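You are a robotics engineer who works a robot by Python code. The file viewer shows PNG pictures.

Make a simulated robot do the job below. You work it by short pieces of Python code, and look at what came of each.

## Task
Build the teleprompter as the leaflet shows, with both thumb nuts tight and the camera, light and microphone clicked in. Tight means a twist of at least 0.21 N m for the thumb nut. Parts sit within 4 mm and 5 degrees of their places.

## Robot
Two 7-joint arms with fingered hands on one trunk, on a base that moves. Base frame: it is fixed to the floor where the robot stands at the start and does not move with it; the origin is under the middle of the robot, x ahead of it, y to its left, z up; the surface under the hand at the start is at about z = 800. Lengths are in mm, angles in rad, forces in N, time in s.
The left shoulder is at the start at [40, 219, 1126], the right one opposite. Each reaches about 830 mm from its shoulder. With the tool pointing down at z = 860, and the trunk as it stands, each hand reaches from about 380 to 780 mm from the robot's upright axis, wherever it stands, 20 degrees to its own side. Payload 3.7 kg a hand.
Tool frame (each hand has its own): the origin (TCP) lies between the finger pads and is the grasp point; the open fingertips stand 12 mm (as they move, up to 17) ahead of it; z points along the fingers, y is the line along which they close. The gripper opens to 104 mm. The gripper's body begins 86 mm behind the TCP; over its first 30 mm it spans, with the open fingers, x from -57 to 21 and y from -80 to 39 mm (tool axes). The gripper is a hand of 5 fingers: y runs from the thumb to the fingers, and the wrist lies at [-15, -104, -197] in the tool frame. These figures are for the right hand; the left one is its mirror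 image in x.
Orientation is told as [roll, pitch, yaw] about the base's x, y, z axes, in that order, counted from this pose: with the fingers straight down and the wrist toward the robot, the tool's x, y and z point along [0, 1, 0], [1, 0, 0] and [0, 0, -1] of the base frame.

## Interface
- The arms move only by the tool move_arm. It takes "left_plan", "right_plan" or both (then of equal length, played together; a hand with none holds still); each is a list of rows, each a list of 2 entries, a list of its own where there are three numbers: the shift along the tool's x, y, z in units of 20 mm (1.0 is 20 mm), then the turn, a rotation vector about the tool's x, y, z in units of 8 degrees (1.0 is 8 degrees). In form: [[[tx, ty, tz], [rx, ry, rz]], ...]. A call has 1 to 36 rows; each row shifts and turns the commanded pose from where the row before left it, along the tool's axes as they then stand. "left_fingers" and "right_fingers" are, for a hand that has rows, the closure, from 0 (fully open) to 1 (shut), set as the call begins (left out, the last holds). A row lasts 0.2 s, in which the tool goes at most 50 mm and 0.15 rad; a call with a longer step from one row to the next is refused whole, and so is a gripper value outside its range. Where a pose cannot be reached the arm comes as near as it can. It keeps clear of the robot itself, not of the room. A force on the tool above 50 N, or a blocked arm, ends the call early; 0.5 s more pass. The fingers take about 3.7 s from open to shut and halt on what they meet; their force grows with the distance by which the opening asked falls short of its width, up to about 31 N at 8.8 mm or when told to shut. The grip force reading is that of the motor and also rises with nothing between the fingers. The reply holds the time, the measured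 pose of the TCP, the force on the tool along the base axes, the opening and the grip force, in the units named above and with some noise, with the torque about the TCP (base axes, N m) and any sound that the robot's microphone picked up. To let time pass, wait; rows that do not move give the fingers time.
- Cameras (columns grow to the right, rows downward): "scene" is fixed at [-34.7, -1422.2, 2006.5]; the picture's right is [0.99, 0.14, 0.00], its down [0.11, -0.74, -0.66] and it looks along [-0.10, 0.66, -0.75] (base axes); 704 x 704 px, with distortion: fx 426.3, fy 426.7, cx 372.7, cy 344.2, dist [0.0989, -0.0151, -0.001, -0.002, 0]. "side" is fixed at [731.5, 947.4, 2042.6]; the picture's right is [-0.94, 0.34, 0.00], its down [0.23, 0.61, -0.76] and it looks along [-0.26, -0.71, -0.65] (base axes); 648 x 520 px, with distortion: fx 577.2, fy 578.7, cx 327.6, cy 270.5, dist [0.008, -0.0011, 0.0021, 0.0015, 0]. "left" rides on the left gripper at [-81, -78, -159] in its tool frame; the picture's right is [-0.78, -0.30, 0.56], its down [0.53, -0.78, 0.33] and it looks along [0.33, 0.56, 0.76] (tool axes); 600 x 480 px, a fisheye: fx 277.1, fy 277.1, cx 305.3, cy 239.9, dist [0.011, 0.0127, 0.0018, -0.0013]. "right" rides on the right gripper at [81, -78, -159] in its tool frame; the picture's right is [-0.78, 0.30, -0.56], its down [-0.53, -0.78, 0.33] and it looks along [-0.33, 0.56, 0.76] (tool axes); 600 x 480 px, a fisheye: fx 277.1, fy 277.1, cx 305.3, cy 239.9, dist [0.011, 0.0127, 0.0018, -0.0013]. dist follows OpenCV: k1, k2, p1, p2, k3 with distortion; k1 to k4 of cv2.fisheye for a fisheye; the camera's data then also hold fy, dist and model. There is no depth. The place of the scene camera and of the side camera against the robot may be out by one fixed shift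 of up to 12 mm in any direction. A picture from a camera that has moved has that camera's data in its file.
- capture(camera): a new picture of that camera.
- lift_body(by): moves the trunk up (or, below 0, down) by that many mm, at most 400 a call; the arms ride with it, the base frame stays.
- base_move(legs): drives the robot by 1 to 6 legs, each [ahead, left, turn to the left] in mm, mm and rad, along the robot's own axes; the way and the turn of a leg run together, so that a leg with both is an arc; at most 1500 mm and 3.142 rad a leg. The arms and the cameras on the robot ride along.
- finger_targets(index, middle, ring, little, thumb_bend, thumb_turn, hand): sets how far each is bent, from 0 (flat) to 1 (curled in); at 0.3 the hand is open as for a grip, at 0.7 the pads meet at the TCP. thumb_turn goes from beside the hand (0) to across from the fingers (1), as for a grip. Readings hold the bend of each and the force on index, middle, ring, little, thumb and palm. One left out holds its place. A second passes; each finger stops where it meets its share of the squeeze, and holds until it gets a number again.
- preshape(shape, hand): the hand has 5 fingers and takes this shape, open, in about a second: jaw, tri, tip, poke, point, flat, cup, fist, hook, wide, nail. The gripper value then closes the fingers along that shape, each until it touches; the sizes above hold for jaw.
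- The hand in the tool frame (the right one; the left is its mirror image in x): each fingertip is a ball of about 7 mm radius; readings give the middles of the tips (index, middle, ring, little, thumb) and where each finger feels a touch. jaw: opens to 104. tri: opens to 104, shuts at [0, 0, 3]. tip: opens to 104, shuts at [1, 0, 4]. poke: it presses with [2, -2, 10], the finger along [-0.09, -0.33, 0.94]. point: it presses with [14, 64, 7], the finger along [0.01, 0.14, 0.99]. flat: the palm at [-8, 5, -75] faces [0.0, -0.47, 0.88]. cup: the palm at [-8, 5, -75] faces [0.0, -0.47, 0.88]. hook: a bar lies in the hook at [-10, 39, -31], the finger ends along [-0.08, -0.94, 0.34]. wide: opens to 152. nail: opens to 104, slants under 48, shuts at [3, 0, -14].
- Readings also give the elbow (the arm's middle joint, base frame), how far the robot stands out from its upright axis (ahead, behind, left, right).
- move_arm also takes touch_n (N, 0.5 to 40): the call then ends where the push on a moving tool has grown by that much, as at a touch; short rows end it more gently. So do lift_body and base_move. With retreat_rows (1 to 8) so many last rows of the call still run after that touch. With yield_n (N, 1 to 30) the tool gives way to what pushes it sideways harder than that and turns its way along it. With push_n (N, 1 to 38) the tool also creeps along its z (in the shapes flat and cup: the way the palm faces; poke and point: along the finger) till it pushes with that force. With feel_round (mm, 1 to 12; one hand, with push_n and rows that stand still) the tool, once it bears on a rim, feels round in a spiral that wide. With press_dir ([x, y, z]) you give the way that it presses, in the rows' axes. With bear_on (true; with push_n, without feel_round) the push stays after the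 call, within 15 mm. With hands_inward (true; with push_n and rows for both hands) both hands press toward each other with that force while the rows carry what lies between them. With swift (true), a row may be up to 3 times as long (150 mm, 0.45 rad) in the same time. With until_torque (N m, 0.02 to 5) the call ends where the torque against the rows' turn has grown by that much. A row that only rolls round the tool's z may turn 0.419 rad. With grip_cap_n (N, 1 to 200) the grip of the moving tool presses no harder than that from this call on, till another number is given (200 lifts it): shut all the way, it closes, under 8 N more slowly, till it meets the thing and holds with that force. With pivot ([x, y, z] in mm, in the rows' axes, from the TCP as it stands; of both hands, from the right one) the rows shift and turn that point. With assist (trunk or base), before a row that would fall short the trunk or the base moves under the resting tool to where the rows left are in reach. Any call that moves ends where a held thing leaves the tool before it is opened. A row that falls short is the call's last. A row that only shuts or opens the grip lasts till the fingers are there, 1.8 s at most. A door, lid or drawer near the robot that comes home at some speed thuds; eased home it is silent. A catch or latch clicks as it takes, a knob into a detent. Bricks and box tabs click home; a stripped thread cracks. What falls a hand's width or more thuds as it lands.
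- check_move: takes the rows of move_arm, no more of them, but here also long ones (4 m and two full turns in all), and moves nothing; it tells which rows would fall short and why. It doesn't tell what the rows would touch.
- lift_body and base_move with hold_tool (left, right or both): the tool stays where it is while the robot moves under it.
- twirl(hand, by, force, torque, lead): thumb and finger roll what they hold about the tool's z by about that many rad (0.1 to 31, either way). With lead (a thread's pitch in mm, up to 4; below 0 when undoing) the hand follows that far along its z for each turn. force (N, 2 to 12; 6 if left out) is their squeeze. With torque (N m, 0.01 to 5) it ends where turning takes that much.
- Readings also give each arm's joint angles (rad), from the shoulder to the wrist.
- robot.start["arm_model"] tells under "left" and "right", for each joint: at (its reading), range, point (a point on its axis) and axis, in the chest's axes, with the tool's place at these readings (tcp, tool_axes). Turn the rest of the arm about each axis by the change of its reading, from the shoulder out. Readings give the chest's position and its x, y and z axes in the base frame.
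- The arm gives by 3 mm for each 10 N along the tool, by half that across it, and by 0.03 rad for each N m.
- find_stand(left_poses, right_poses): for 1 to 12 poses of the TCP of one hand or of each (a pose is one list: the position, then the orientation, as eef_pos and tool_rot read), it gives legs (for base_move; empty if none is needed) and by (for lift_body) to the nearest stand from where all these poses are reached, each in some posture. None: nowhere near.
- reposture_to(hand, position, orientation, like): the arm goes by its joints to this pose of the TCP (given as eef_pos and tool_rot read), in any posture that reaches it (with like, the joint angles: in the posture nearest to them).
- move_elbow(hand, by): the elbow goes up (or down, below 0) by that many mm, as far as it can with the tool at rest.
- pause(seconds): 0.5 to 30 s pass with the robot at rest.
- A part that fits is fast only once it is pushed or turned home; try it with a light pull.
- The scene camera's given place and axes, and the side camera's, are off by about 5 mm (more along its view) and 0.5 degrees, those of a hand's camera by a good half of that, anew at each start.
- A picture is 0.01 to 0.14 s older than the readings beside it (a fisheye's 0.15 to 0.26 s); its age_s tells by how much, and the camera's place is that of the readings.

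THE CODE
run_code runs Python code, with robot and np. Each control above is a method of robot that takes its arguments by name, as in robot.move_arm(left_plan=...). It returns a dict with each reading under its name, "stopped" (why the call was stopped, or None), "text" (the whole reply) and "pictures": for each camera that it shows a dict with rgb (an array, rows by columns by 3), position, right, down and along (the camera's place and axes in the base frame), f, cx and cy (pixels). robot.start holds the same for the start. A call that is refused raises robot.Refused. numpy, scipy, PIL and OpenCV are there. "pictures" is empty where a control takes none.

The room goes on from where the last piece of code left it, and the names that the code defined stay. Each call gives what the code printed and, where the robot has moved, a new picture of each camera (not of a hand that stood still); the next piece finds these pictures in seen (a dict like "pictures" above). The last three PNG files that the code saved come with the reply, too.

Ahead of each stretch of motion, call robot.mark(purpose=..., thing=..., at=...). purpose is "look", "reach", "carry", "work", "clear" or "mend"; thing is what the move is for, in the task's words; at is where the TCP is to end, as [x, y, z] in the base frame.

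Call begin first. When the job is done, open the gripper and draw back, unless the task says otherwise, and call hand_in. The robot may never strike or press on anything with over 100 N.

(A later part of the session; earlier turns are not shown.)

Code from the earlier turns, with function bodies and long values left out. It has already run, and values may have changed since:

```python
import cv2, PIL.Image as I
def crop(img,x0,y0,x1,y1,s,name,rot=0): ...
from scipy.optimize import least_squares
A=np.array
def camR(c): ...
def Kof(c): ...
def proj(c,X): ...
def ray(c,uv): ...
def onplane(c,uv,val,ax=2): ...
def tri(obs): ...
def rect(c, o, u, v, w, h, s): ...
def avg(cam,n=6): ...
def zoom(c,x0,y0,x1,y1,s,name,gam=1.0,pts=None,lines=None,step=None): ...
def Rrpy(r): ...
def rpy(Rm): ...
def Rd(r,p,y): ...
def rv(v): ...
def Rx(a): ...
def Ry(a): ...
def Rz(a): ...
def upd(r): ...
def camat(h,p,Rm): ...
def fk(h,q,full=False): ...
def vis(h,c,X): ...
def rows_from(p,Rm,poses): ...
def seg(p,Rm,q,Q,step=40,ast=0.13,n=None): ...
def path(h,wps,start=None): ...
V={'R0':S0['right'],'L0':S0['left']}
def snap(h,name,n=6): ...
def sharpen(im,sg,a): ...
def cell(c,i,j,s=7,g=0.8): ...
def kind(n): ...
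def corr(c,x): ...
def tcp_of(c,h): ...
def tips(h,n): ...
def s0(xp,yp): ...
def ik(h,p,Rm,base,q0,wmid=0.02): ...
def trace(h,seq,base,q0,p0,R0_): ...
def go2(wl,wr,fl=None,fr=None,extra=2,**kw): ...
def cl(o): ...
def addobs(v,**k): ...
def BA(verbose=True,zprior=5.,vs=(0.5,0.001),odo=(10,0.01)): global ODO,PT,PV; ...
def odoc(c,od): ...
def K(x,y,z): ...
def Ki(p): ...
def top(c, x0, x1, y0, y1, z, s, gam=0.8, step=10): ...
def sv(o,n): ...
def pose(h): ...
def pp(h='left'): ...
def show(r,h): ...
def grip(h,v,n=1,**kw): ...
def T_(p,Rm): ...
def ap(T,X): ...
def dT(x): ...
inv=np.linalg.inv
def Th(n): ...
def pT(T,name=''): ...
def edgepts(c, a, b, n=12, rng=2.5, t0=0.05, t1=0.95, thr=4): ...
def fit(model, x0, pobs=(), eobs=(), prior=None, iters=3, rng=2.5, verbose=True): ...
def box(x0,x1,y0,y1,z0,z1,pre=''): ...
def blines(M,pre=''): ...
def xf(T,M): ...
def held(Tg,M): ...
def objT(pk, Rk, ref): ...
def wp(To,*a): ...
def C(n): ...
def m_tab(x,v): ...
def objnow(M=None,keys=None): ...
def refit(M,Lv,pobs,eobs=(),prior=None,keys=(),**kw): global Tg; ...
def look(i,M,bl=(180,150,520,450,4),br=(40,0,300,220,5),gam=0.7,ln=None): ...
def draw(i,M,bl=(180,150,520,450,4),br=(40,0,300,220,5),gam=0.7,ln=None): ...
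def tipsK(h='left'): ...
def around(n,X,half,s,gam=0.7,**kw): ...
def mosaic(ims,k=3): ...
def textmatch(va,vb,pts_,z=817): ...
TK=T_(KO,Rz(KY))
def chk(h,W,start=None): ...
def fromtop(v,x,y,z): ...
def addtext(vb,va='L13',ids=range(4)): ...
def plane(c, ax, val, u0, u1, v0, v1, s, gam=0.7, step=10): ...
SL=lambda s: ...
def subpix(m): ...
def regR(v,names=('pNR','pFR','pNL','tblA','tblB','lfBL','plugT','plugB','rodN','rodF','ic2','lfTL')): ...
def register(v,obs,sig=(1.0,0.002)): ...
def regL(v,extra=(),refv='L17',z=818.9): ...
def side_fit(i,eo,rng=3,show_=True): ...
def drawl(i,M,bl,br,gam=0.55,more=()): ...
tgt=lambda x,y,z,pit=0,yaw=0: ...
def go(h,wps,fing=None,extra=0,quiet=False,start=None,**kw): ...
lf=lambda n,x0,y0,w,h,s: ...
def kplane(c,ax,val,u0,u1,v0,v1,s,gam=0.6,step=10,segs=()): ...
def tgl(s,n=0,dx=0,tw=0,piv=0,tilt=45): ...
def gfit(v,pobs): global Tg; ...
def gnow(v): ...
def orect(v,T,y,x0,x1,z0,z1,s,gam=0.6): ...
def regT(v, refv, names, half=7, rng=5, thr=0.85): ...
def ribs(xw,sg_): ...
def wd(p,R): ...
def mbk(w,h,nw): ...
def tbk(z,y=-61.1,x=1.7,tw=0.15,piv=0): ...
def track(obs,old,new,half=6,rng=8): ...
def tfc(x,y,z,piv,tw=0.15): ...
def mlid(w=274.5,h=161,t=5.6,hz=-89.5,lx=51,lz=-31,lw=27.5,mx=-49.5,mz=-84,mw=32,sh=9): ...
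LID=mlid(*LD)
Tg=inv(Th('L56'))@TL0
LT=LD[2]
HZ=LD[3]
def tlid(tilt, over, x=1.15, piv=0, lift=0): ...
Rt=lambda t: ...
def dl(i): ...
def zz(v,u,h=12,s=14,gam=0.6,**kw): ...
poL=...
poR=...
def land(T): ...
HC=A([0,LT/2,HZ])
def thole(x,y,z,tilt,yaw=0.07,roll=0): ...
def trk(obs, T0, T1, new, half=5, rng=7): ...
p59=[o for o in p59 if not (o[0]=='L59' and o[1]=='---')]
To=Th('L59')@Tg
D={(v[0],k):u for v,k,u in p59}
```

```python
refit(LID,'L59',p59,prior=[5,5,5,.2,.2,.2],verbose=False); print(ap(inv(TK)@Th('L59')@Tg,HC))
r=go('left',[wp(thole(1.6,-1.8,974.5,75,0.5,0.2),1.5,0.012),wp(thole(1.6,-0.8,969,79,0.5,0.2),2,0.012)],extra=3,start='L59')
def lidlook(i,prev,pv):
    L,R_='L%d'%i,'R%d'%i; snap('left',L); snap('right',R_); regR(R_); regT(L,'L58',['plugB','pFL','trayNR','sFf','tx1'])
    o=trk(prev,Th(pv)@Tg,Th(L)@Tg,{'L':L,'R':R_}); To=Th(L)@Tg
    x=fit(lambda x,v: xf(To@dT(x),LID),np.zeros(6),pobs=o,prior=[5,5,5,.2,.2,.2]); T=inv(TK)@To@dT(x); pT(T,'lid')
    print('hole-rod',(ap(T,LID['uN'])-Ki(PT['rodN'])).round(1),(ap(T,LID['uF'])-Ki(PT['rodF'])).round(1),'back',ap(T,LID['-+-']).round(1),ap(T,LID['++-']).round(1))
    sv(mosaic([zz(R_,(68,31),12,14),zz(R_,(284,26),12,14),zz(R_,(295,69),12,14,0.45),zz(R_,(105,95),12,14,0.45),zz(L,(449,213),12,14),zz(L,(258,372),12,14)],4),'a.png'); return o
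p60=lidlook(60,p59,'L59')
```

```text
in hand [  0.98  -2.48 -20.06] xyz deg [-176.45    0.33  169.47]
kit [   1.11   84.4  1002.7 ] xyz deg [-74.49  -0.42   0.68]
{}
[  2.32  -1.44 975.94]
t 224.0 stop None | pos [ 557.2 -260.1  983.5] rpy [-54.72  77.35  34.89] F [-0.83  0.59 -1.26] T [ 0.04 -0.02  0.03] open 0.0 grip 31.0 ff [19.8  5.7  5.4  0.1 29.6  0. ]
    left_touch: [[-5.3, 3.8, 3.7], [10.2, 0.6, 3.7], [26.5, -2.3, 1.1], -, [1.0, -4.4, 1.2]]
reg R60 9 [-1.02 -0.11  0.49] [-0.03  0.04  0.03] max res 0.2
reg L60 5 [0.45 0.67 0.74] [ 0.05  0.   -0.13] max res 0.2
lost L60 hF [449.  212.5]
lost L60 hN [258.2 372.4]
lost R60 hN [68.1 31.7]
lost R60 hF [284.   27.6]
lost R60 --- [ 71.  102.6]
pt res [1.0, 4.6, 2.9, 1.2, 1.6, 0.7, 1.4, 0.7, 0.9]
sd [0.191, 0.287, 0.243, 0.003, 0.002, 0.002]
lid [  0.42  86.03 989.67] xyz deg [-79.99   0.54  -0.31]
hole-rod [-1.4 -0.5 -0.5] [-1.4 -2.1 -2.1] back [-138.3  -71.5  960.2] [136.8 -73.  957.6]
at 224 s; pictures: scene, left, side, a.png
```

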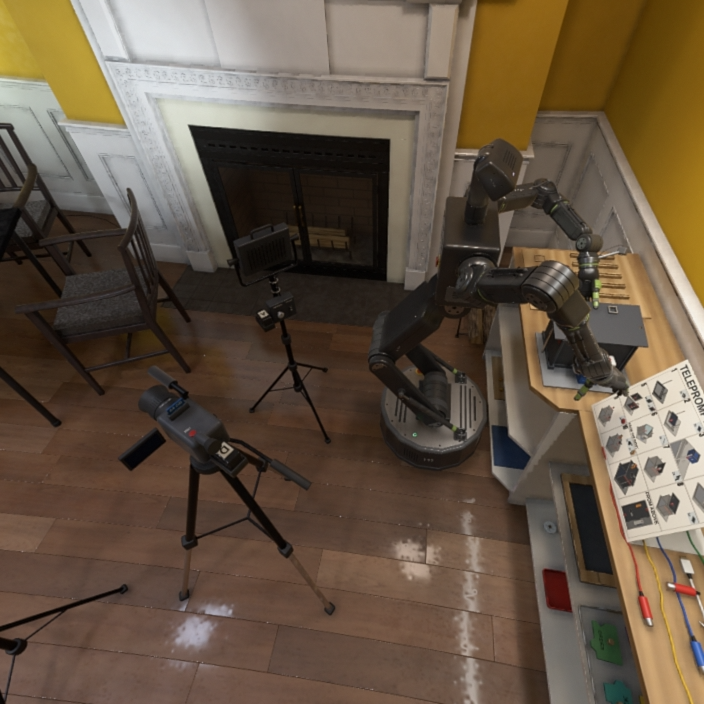

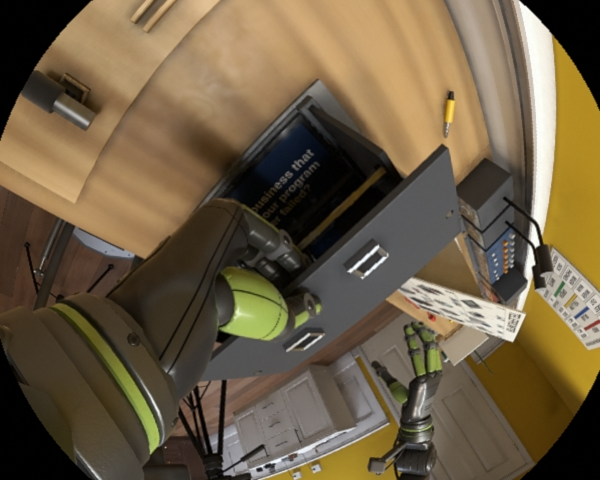

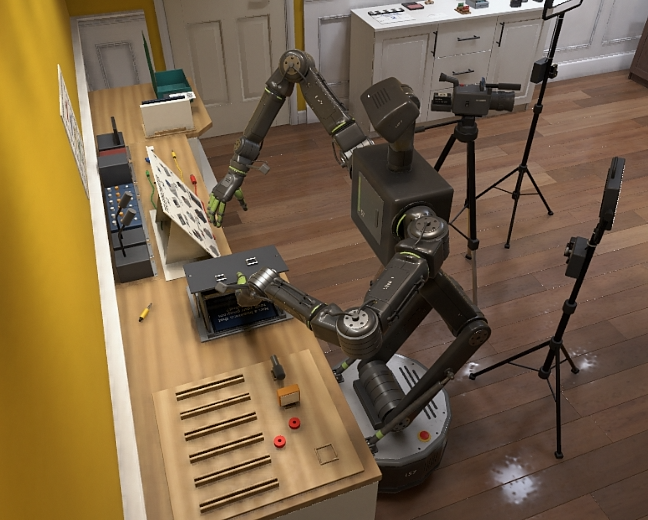

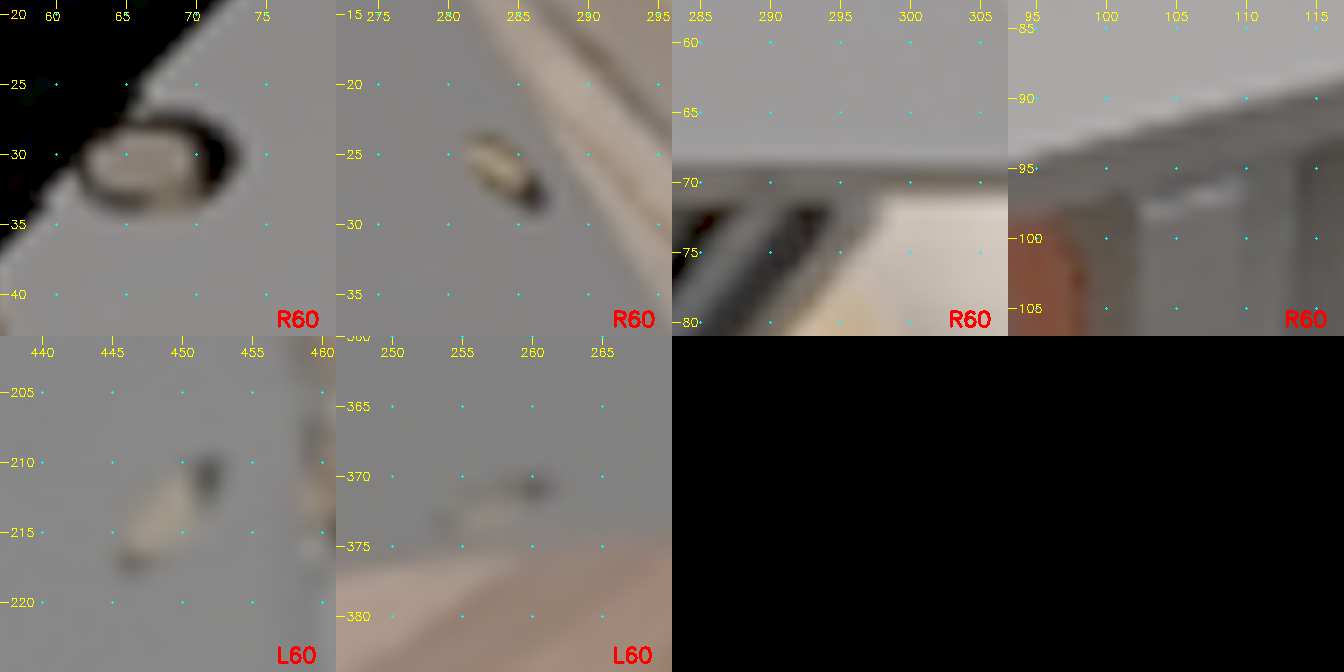

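```python
tipsK()
r=grip('left',cl(14),2)
t=tipsK(); snap('left','L61'); snap('right','R61')
zoom(C('R61'),20,0,360,160,4,'b.png',0.55); zoom(C('L61'),200,130,480,390,4,'a.png',0.5)
```

```text
tips(kit) [[9.8, 63.2, 976.4], [-7.1, 63.5, 976.2], [-23.6, 67.6, 977.4], [-37.8, 80.4, 975.0], [0.2, 63.3, 991.1]]
t 225.5 stop None | pos [ 556.9 -257.2  986.2] rpy [-54.77  77.35  34.84] F [-1.12  1.07  1.71] T [ 0.14  0.02 -0.01] open 15.4 grip 0.1 ff [1.1 7.3 0.  0.  0.  0. ]
    left_touch: [[-7.5, 9.5, 4.6], [11.9, 31.3, -0.2], -, -, -]
tips(kit) [[12.4, 66.9, 972.0], [-3.5, 68.7, 970.8], [-20.2, 71.8, 966.4], [-35.5, 84.4, 963.8], [1.9, 64.4, 1000.5]]
at 226 s; pictures: scene, left, side, b.png, a.png
```

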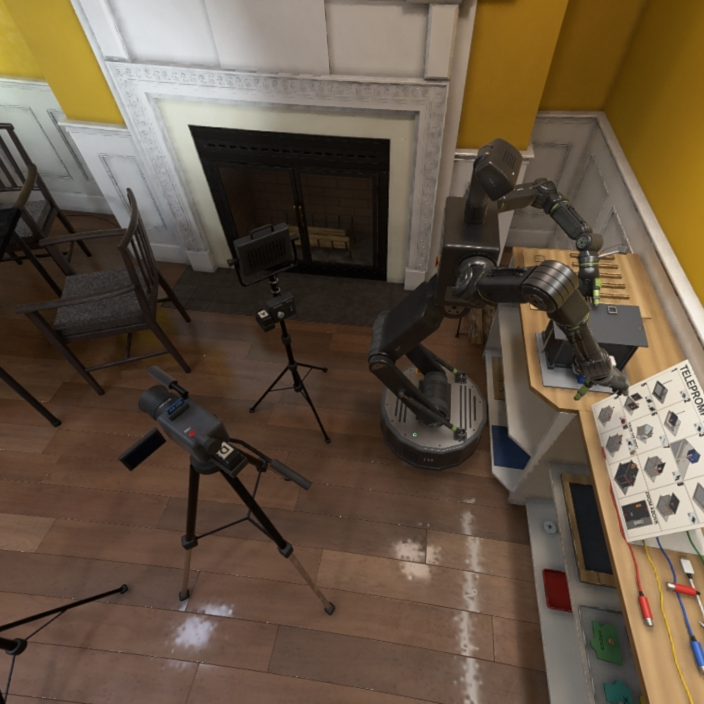

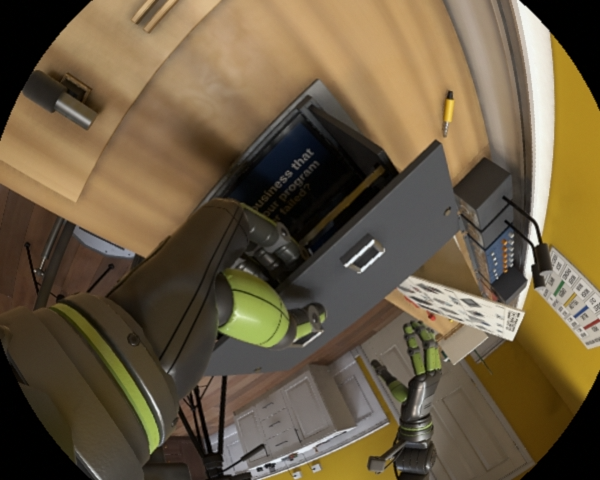

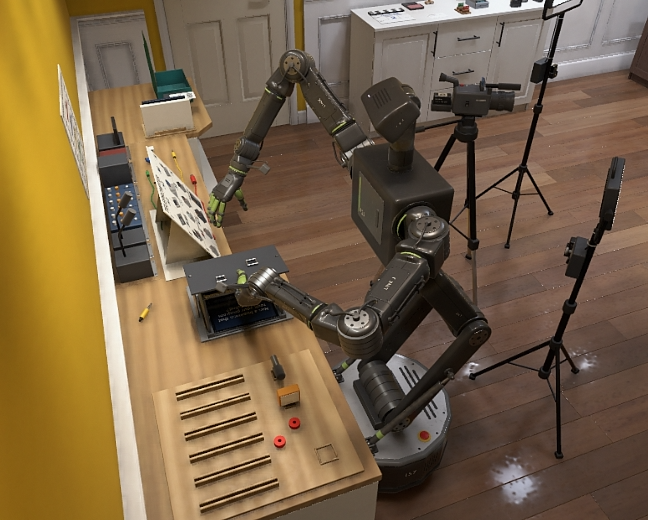

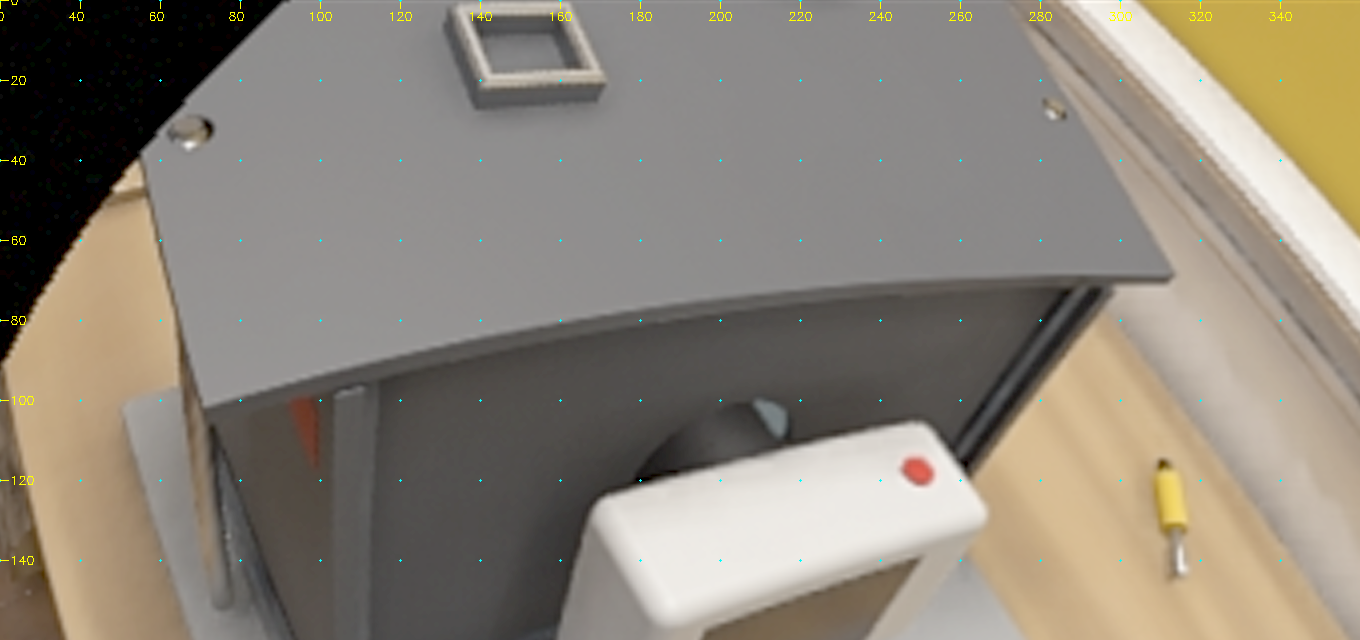

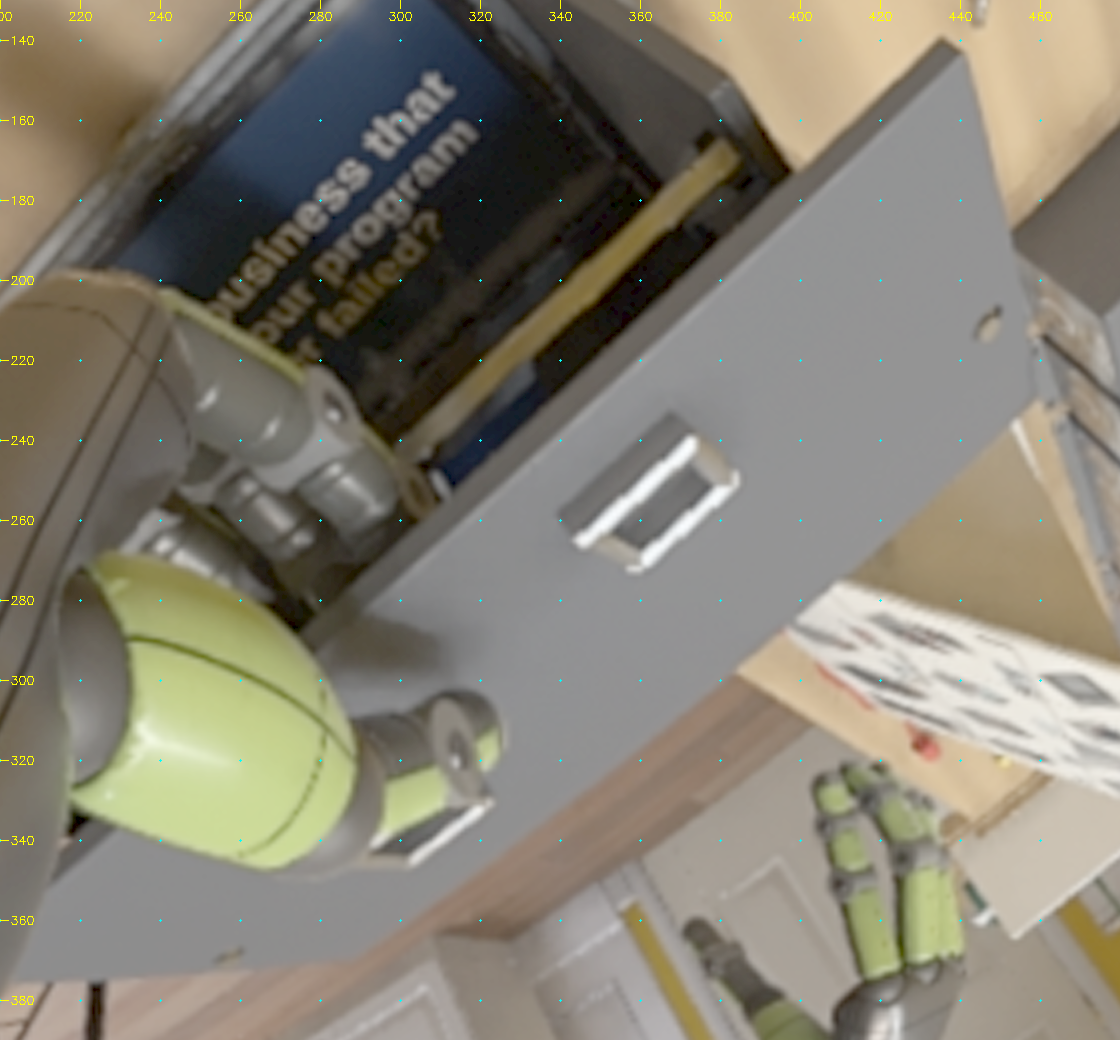

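```python
p,Rm=Th('L61')[:3,3],Th('L61')[:3,:3]
r=go('left',[(p+[0,2,2.5],Rm,3.5),(p+[0,11,2],Rm,4.5),(p+[0,16,-4],Rm,4),(p+[0,19,-24],Rm,5)],extra=2,start='L61',touch_n=6)
t=tipsK(); snap('left','L62'); snap('right','R62')
zoom(C('R62'),20,0,360,160,4,'b.png',0.55)
```

```text
t 228.3 stop None | pos [ 556.9 -239.6  960.2] rpy [-54.77  77.35  34.84] F [ 0.01  0.46 -0.29] T [-0.04  0.01 -0.01] open 14.0 grip 0.0 ff [0.1 0.  0.  0.1 0.  0. ]
tips(kit) [[13.0, 84.2, 946.6], [-3.4, 85.2, 942.6], [-19.1, 88.9, 940.2], [-34.4, 101.5, 937.7], [2.0, 81.3, 974.7]]
at 228 s; pictures: scene, left, side, b.png
```

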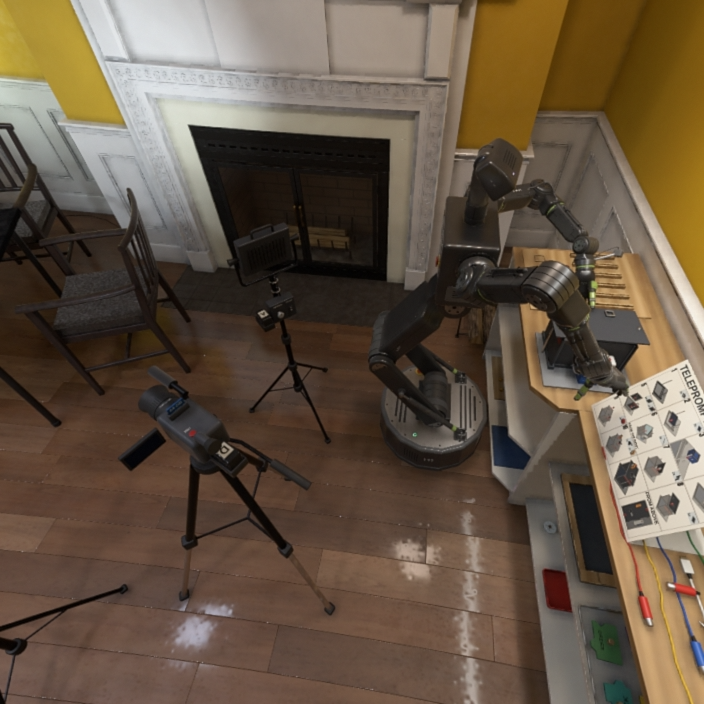

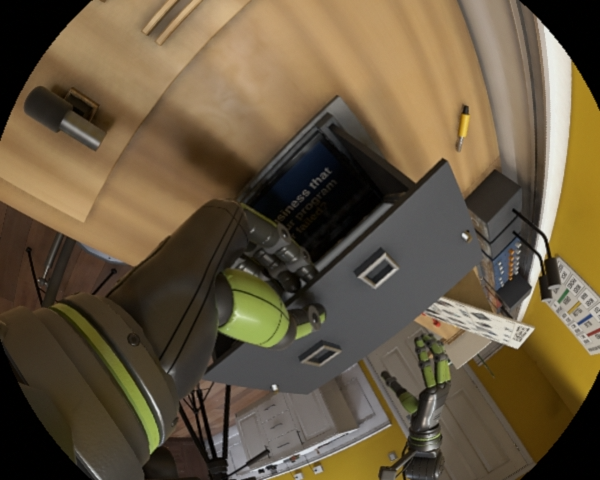

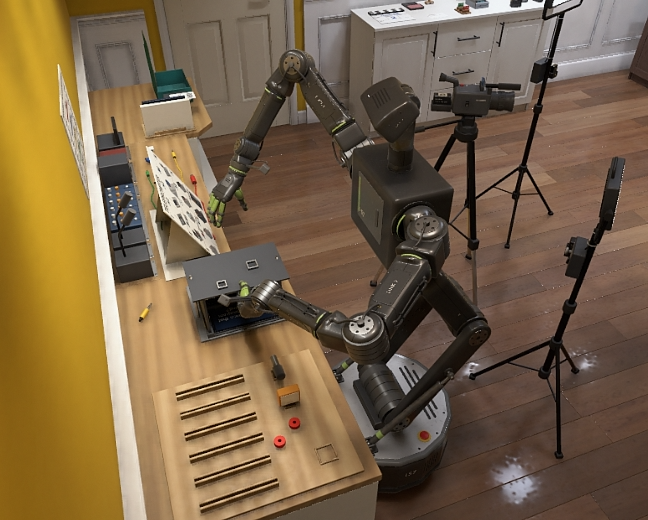

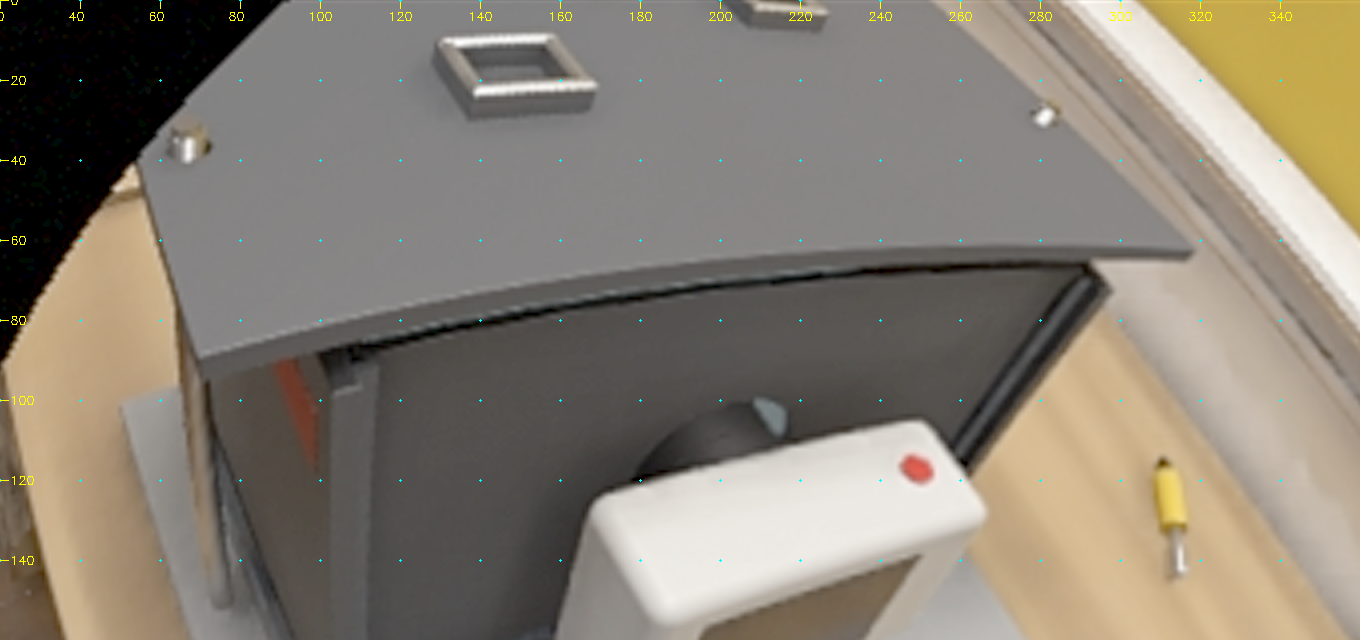

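```python
regR('R62'); regT('L62','L58',['plugB','pFL','trayNR','sFf','tx1','plugT'])
zoom(C('L62'),200,140,500,410,4.4,'a.png',0.5)
V['SD6']=avg('side'); zoom(C('SD6'),175,235,305,345,9,'b.png',0.5)
```

```text
reg R62 9 [-0.18  0.37  0.32] [-0.05 -0.06  0.08] max res 0.1
reg L62 5 [-1.    0.64  1.39] [-0.   -0.02 -0.2 ] max res 0.2
at 228 s; pictures: a.png, b.png
```

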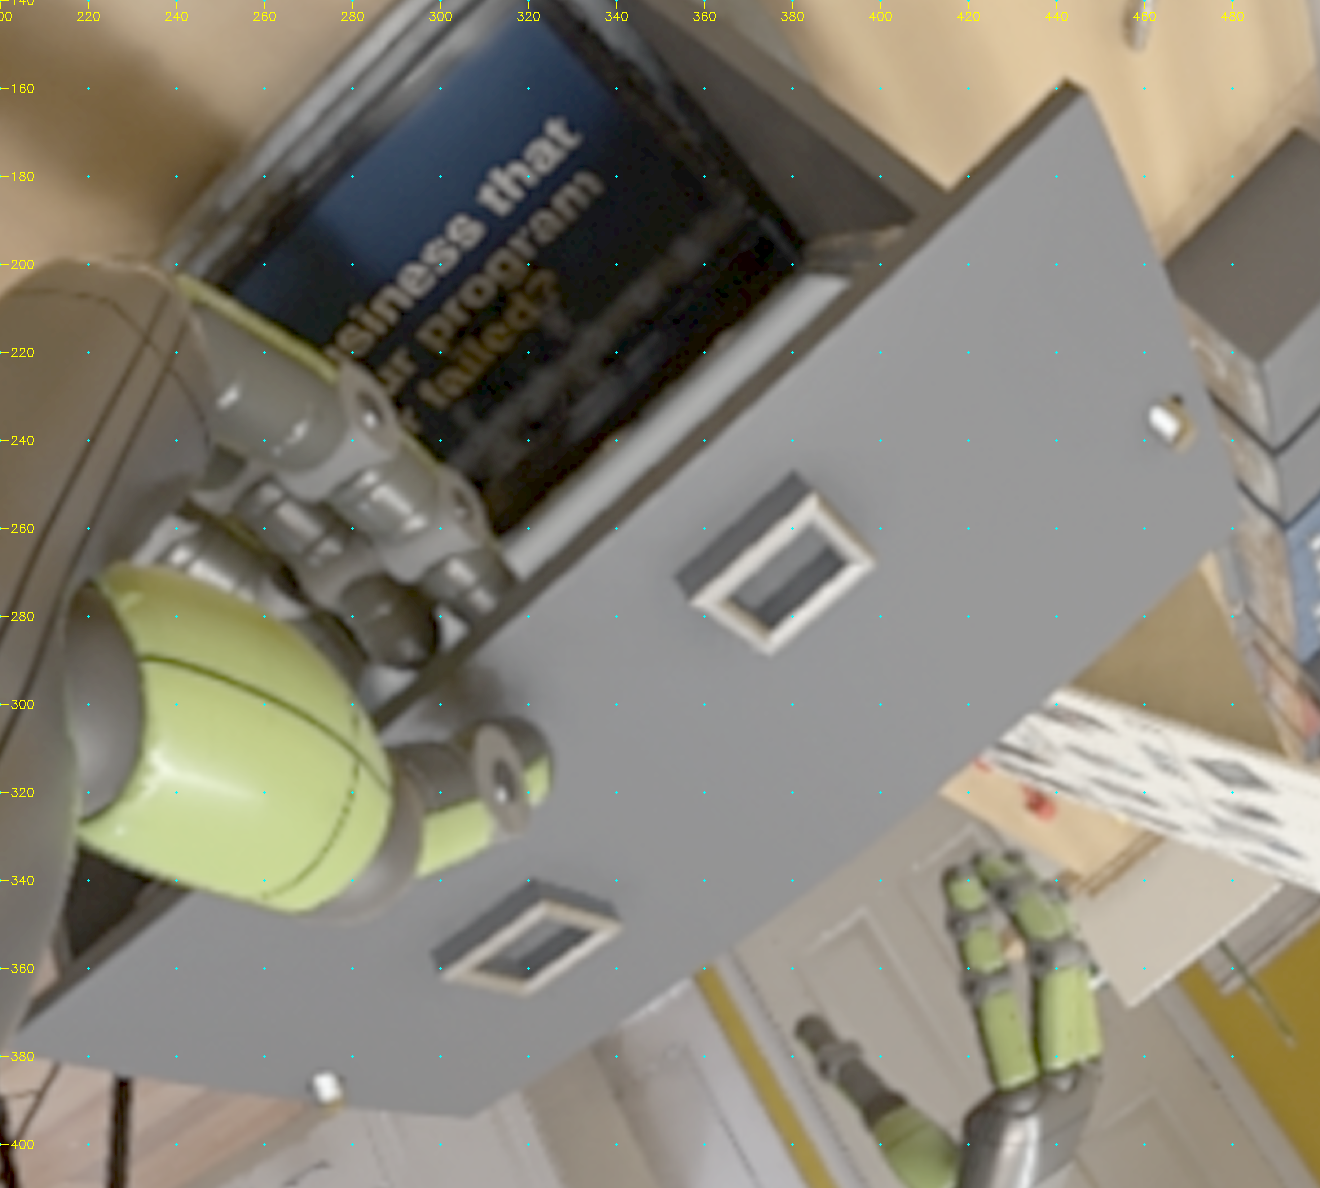

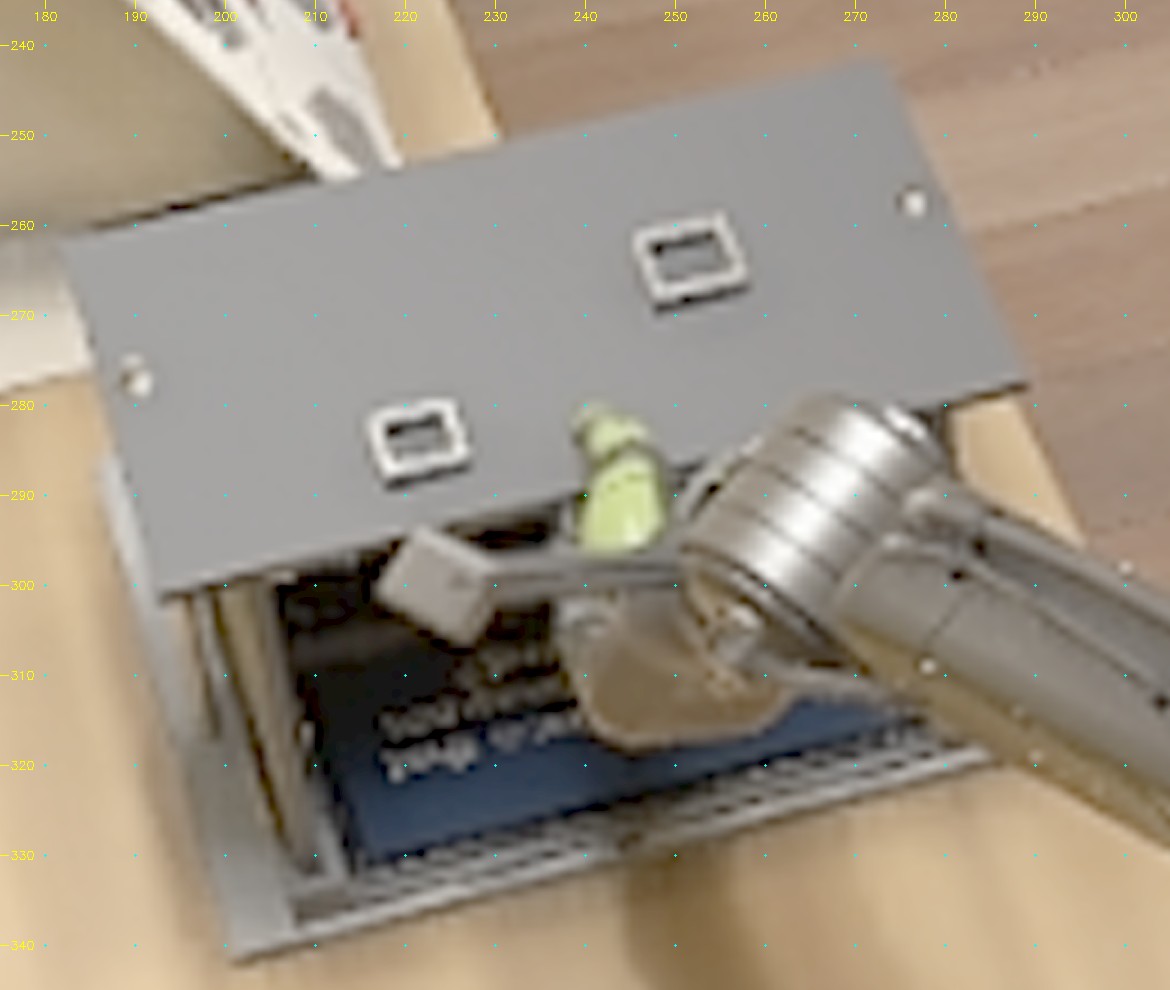

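```python
p62=[('L62',k,u) for k,u in {'+++':(442,157.5),'+-+':(447,161),'+--':(483.3,255.5),'---':(307,393.5),'l+++':(380.5,246.8),'l-++':(353,271),'l+--':(399,267.5),'l---':(374.5,289),'m+++':(321.3,339.3),'m-++':(297.7,357.3),'m+--':(341.7,350.3),'m---':(319,366.5)}.items()]
p62+=[('R62',k,u) for k,u in {'---':(70.2,89.3),'-+-':(70.3,94.7),'+--':(318.8,63),'++-':(316.5,65.3),'m-+-':(137.5,30),'m++-':(168,26.7)}.items()]
To=thole(1.15,-0.6,963,93)
x=fit(lambda x,v: xf(To@dT(x),LID),np.zeros(6),pobs=p62,prior=[9,9,9,.2,.2,.2]); TLID=To@dT(x); T=inv(TK)@TLID; pT(T,'lid')
print({k:ap(T,LID[k]).round(1).tolist() for k in ['-+-','++-','-++','+++','uN','uF']})
for nm,a,b in (('N',(275.3,390.5),(66.5,32)),('F',(468.3,239.3),(282.3,27.3))):
    X,e=tri([(C('L62'),a),(C('R62'),b)]); print(nm,Ki(X).round(1),e)
sv(mosaic([zz('R62',(67,35),12,14),zz('R62',(281,28),12,14),zz('L62',(466,236),12,14),zz('L62',(274,387),12,14),zz('L52',(501,195),24,7),zz('L52',(212,437),24,7),zz('L42',(508,252),24,7),zz('L42',(246,426),24,7)],4),'a.png')
```

```text
pt res [0.4, 0.3, 1.5, 0.6, 0.3, 0.9, 1.3, 1.1, 0.7, 1.2, 1.2, 1.3, 1.3, 0.2, 1.7, 1.3, 0.8, 1.6]
sd [0.124, 0.242, 0.193, 0.002, 0.001, 0.001]
lid [  1.27  90.69 960.84] xyz deg [-93.12  -0.07   0.27]
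{'-+-': [-135.5, -71.1, 966.6], '++-': [139.5, -69.8, 967.0], '-++': [-136.3, 89.9, 957.9], '+++': [138.8, 91.2, 958.2], 'uN': [-125.3, 0.2, 962.8], 'uF': [128.7, 1.4, 963.1]}
N [-126.1   -0.7  973.7] [0.5, 0.6]
F [127.5  -1.4 973.6] [0.6, 0.5]
at 228 s; pictures: a.png
```

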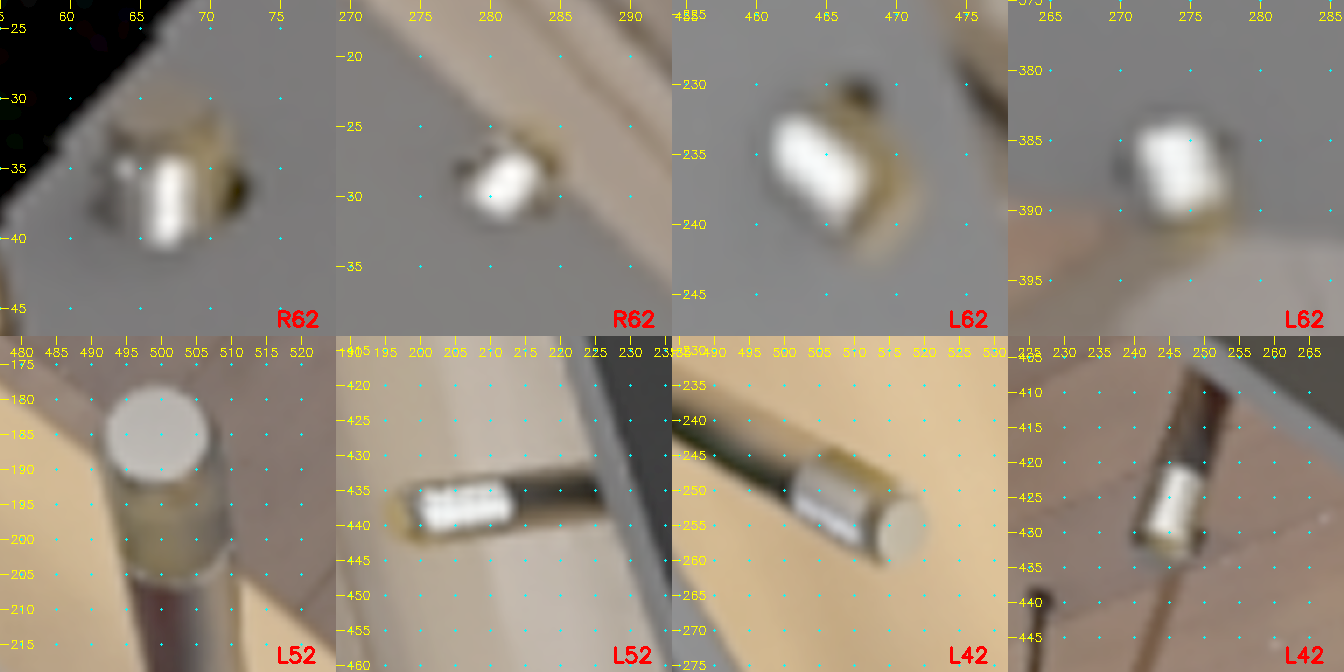

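```python
p,Rm=Th('L62')[:3,3],Th('L62')[:3,:3]
robot.mark(purpose='mend',thing='lid',at=(p+[-6,11,13]).round().tolist())
r=go('left',[(p+[-2,15,0],Rm,7.5),(p+[-6,18,13],Rm,7)],extra=1,start='L62',quiet=True); tipsK()
r=go('left',[(p+[-6,9,13],Rm,1)],extra=2,start='cmd',touch_n=2.2)
t=tipsK(); snap('left','L63'); snap('right','R63')
zoom(C('R63'),20,0,360,160,4,'b.png',0.55)
```

```text
tips(kit) [[5.2, 102.3, 958.4], [-11.3, 103.3, 954.5], [-26.9, 107.1, 952.1], [-42.2, 119.7, 949.5], [-5.8, 99.3, 986.5]]
t 231.8 stop stopped in row 7 (left hand): the force on the tool changed by as much as was asked; the commanded pose now lies on the row's line, as far along as the tool got | pos [ 550.5 -226.7  971.3] rpy [-54.77  77.35  34.84] F [-0.7  0.3  0. ] T [-0.02 -0.02 -0.02] open 14.4 grip 0.2 ff [0.1 0.1 0.  0.1 0.  0.1]
    stopped in row 7 (left hand): the force on the tool changed by as much as was asked; the commanded pose now lies on the row's line, as far along as the tool got
tips(kit) [[5.5, 98.2, 959.1], [-11.0, 99.2, 955.1], [-26.6, 103.0, 952.7], [-41.9, 115.6, 950.1], [-5.5, 95.3, 987.2]]
at 232 s; pictures: scene, left, side, b.png
```

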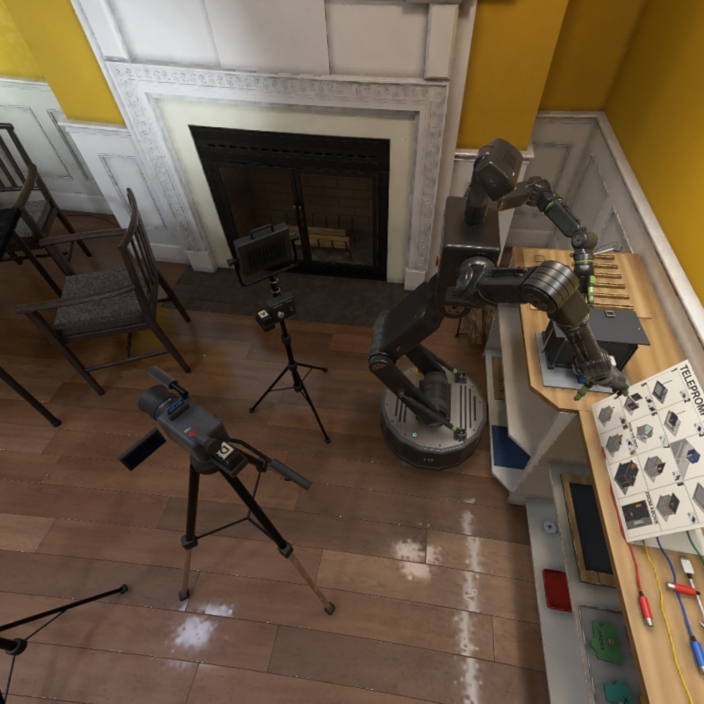

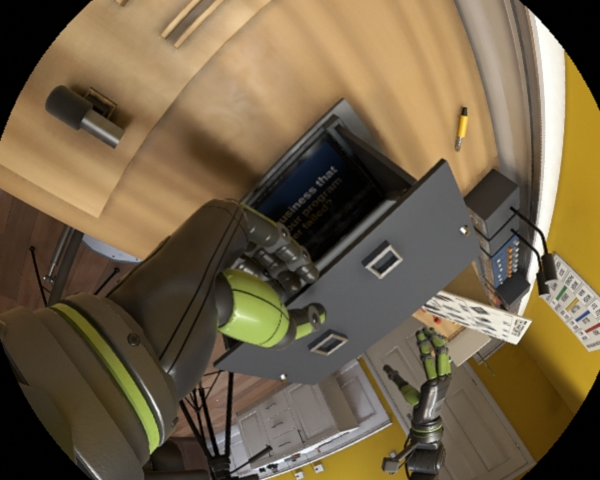

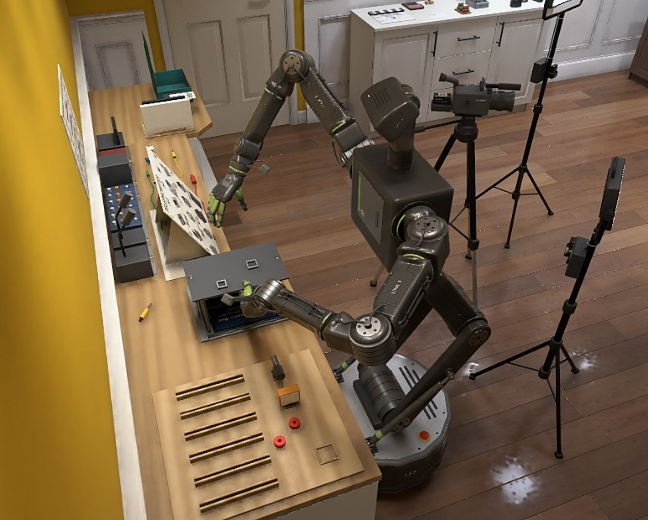

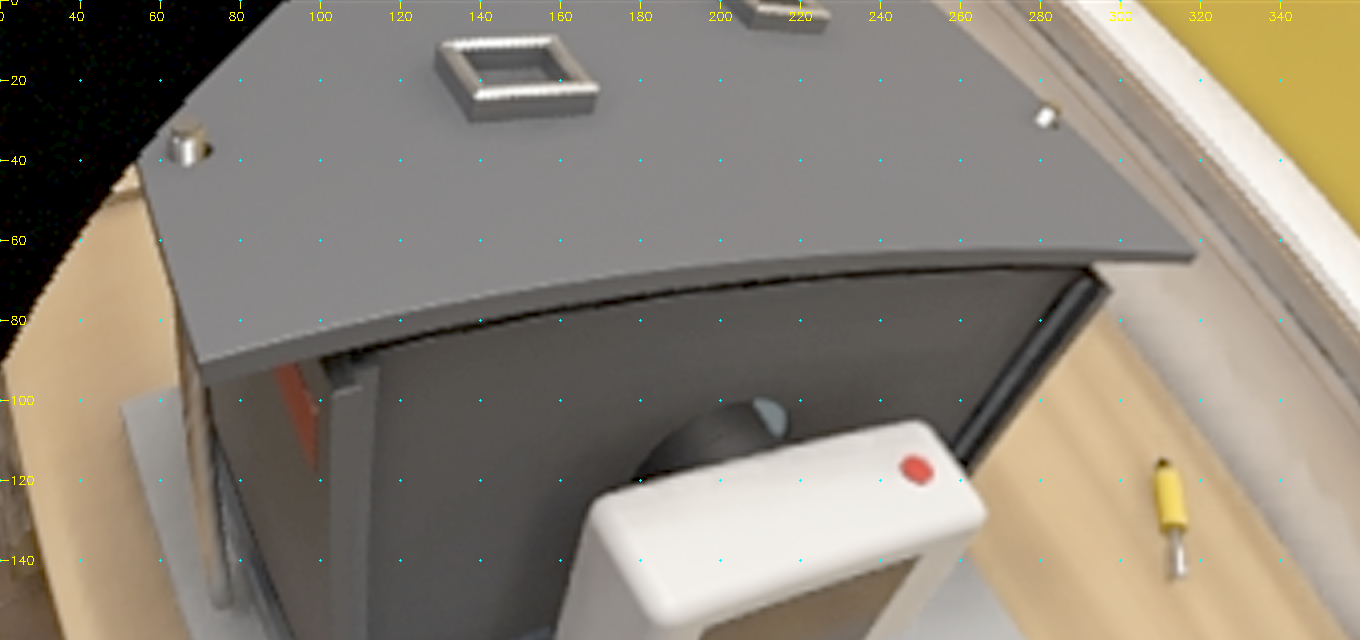

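```python
snap('left','L63',16); snap('right','R63',16); regR('R63'); regT('L63','L58',['plugB','pFL','trayNR','sFf','tx1','plugT'])
def st(im,lo=2,hi=85):
    a,b=np.percentile(im,lo),np.percentile(im,hi)*1.25; return np.clip((im-a*0.6)/(b-a*0.6)*255,0,255).astype(np.uint8)
ims=[]
for i in (62,63):
    for v,X in (('R',K(-125.8,-0.8,969)),('R',K(128.1,-0.5,969)),('L',K(-125.8,-0.8,969)),('L',K(128.1,-0.5,969))):
        n=v+str(i); ims.append(st(zz(n,proj(C(n),X)[0],9,19,0.8)))
sv(mosaic(ims,4),'a.png')
zoom(C('L63'),340,140,460,250,9,'b.png',0.4)
zoom(C('L63'),205,325,275,385,12,'c.png',0.4)
```

```text
reg R63 9 [-0.17  0.49  0.38] [-0.04 -0.09  0.09] max res 0.2
reg L63 5 [0.03 0.19 0.79] [-0.   -0.02 -0.08] max res 0.2
at 232 s; pictures: a.png, b.png, c.png
```

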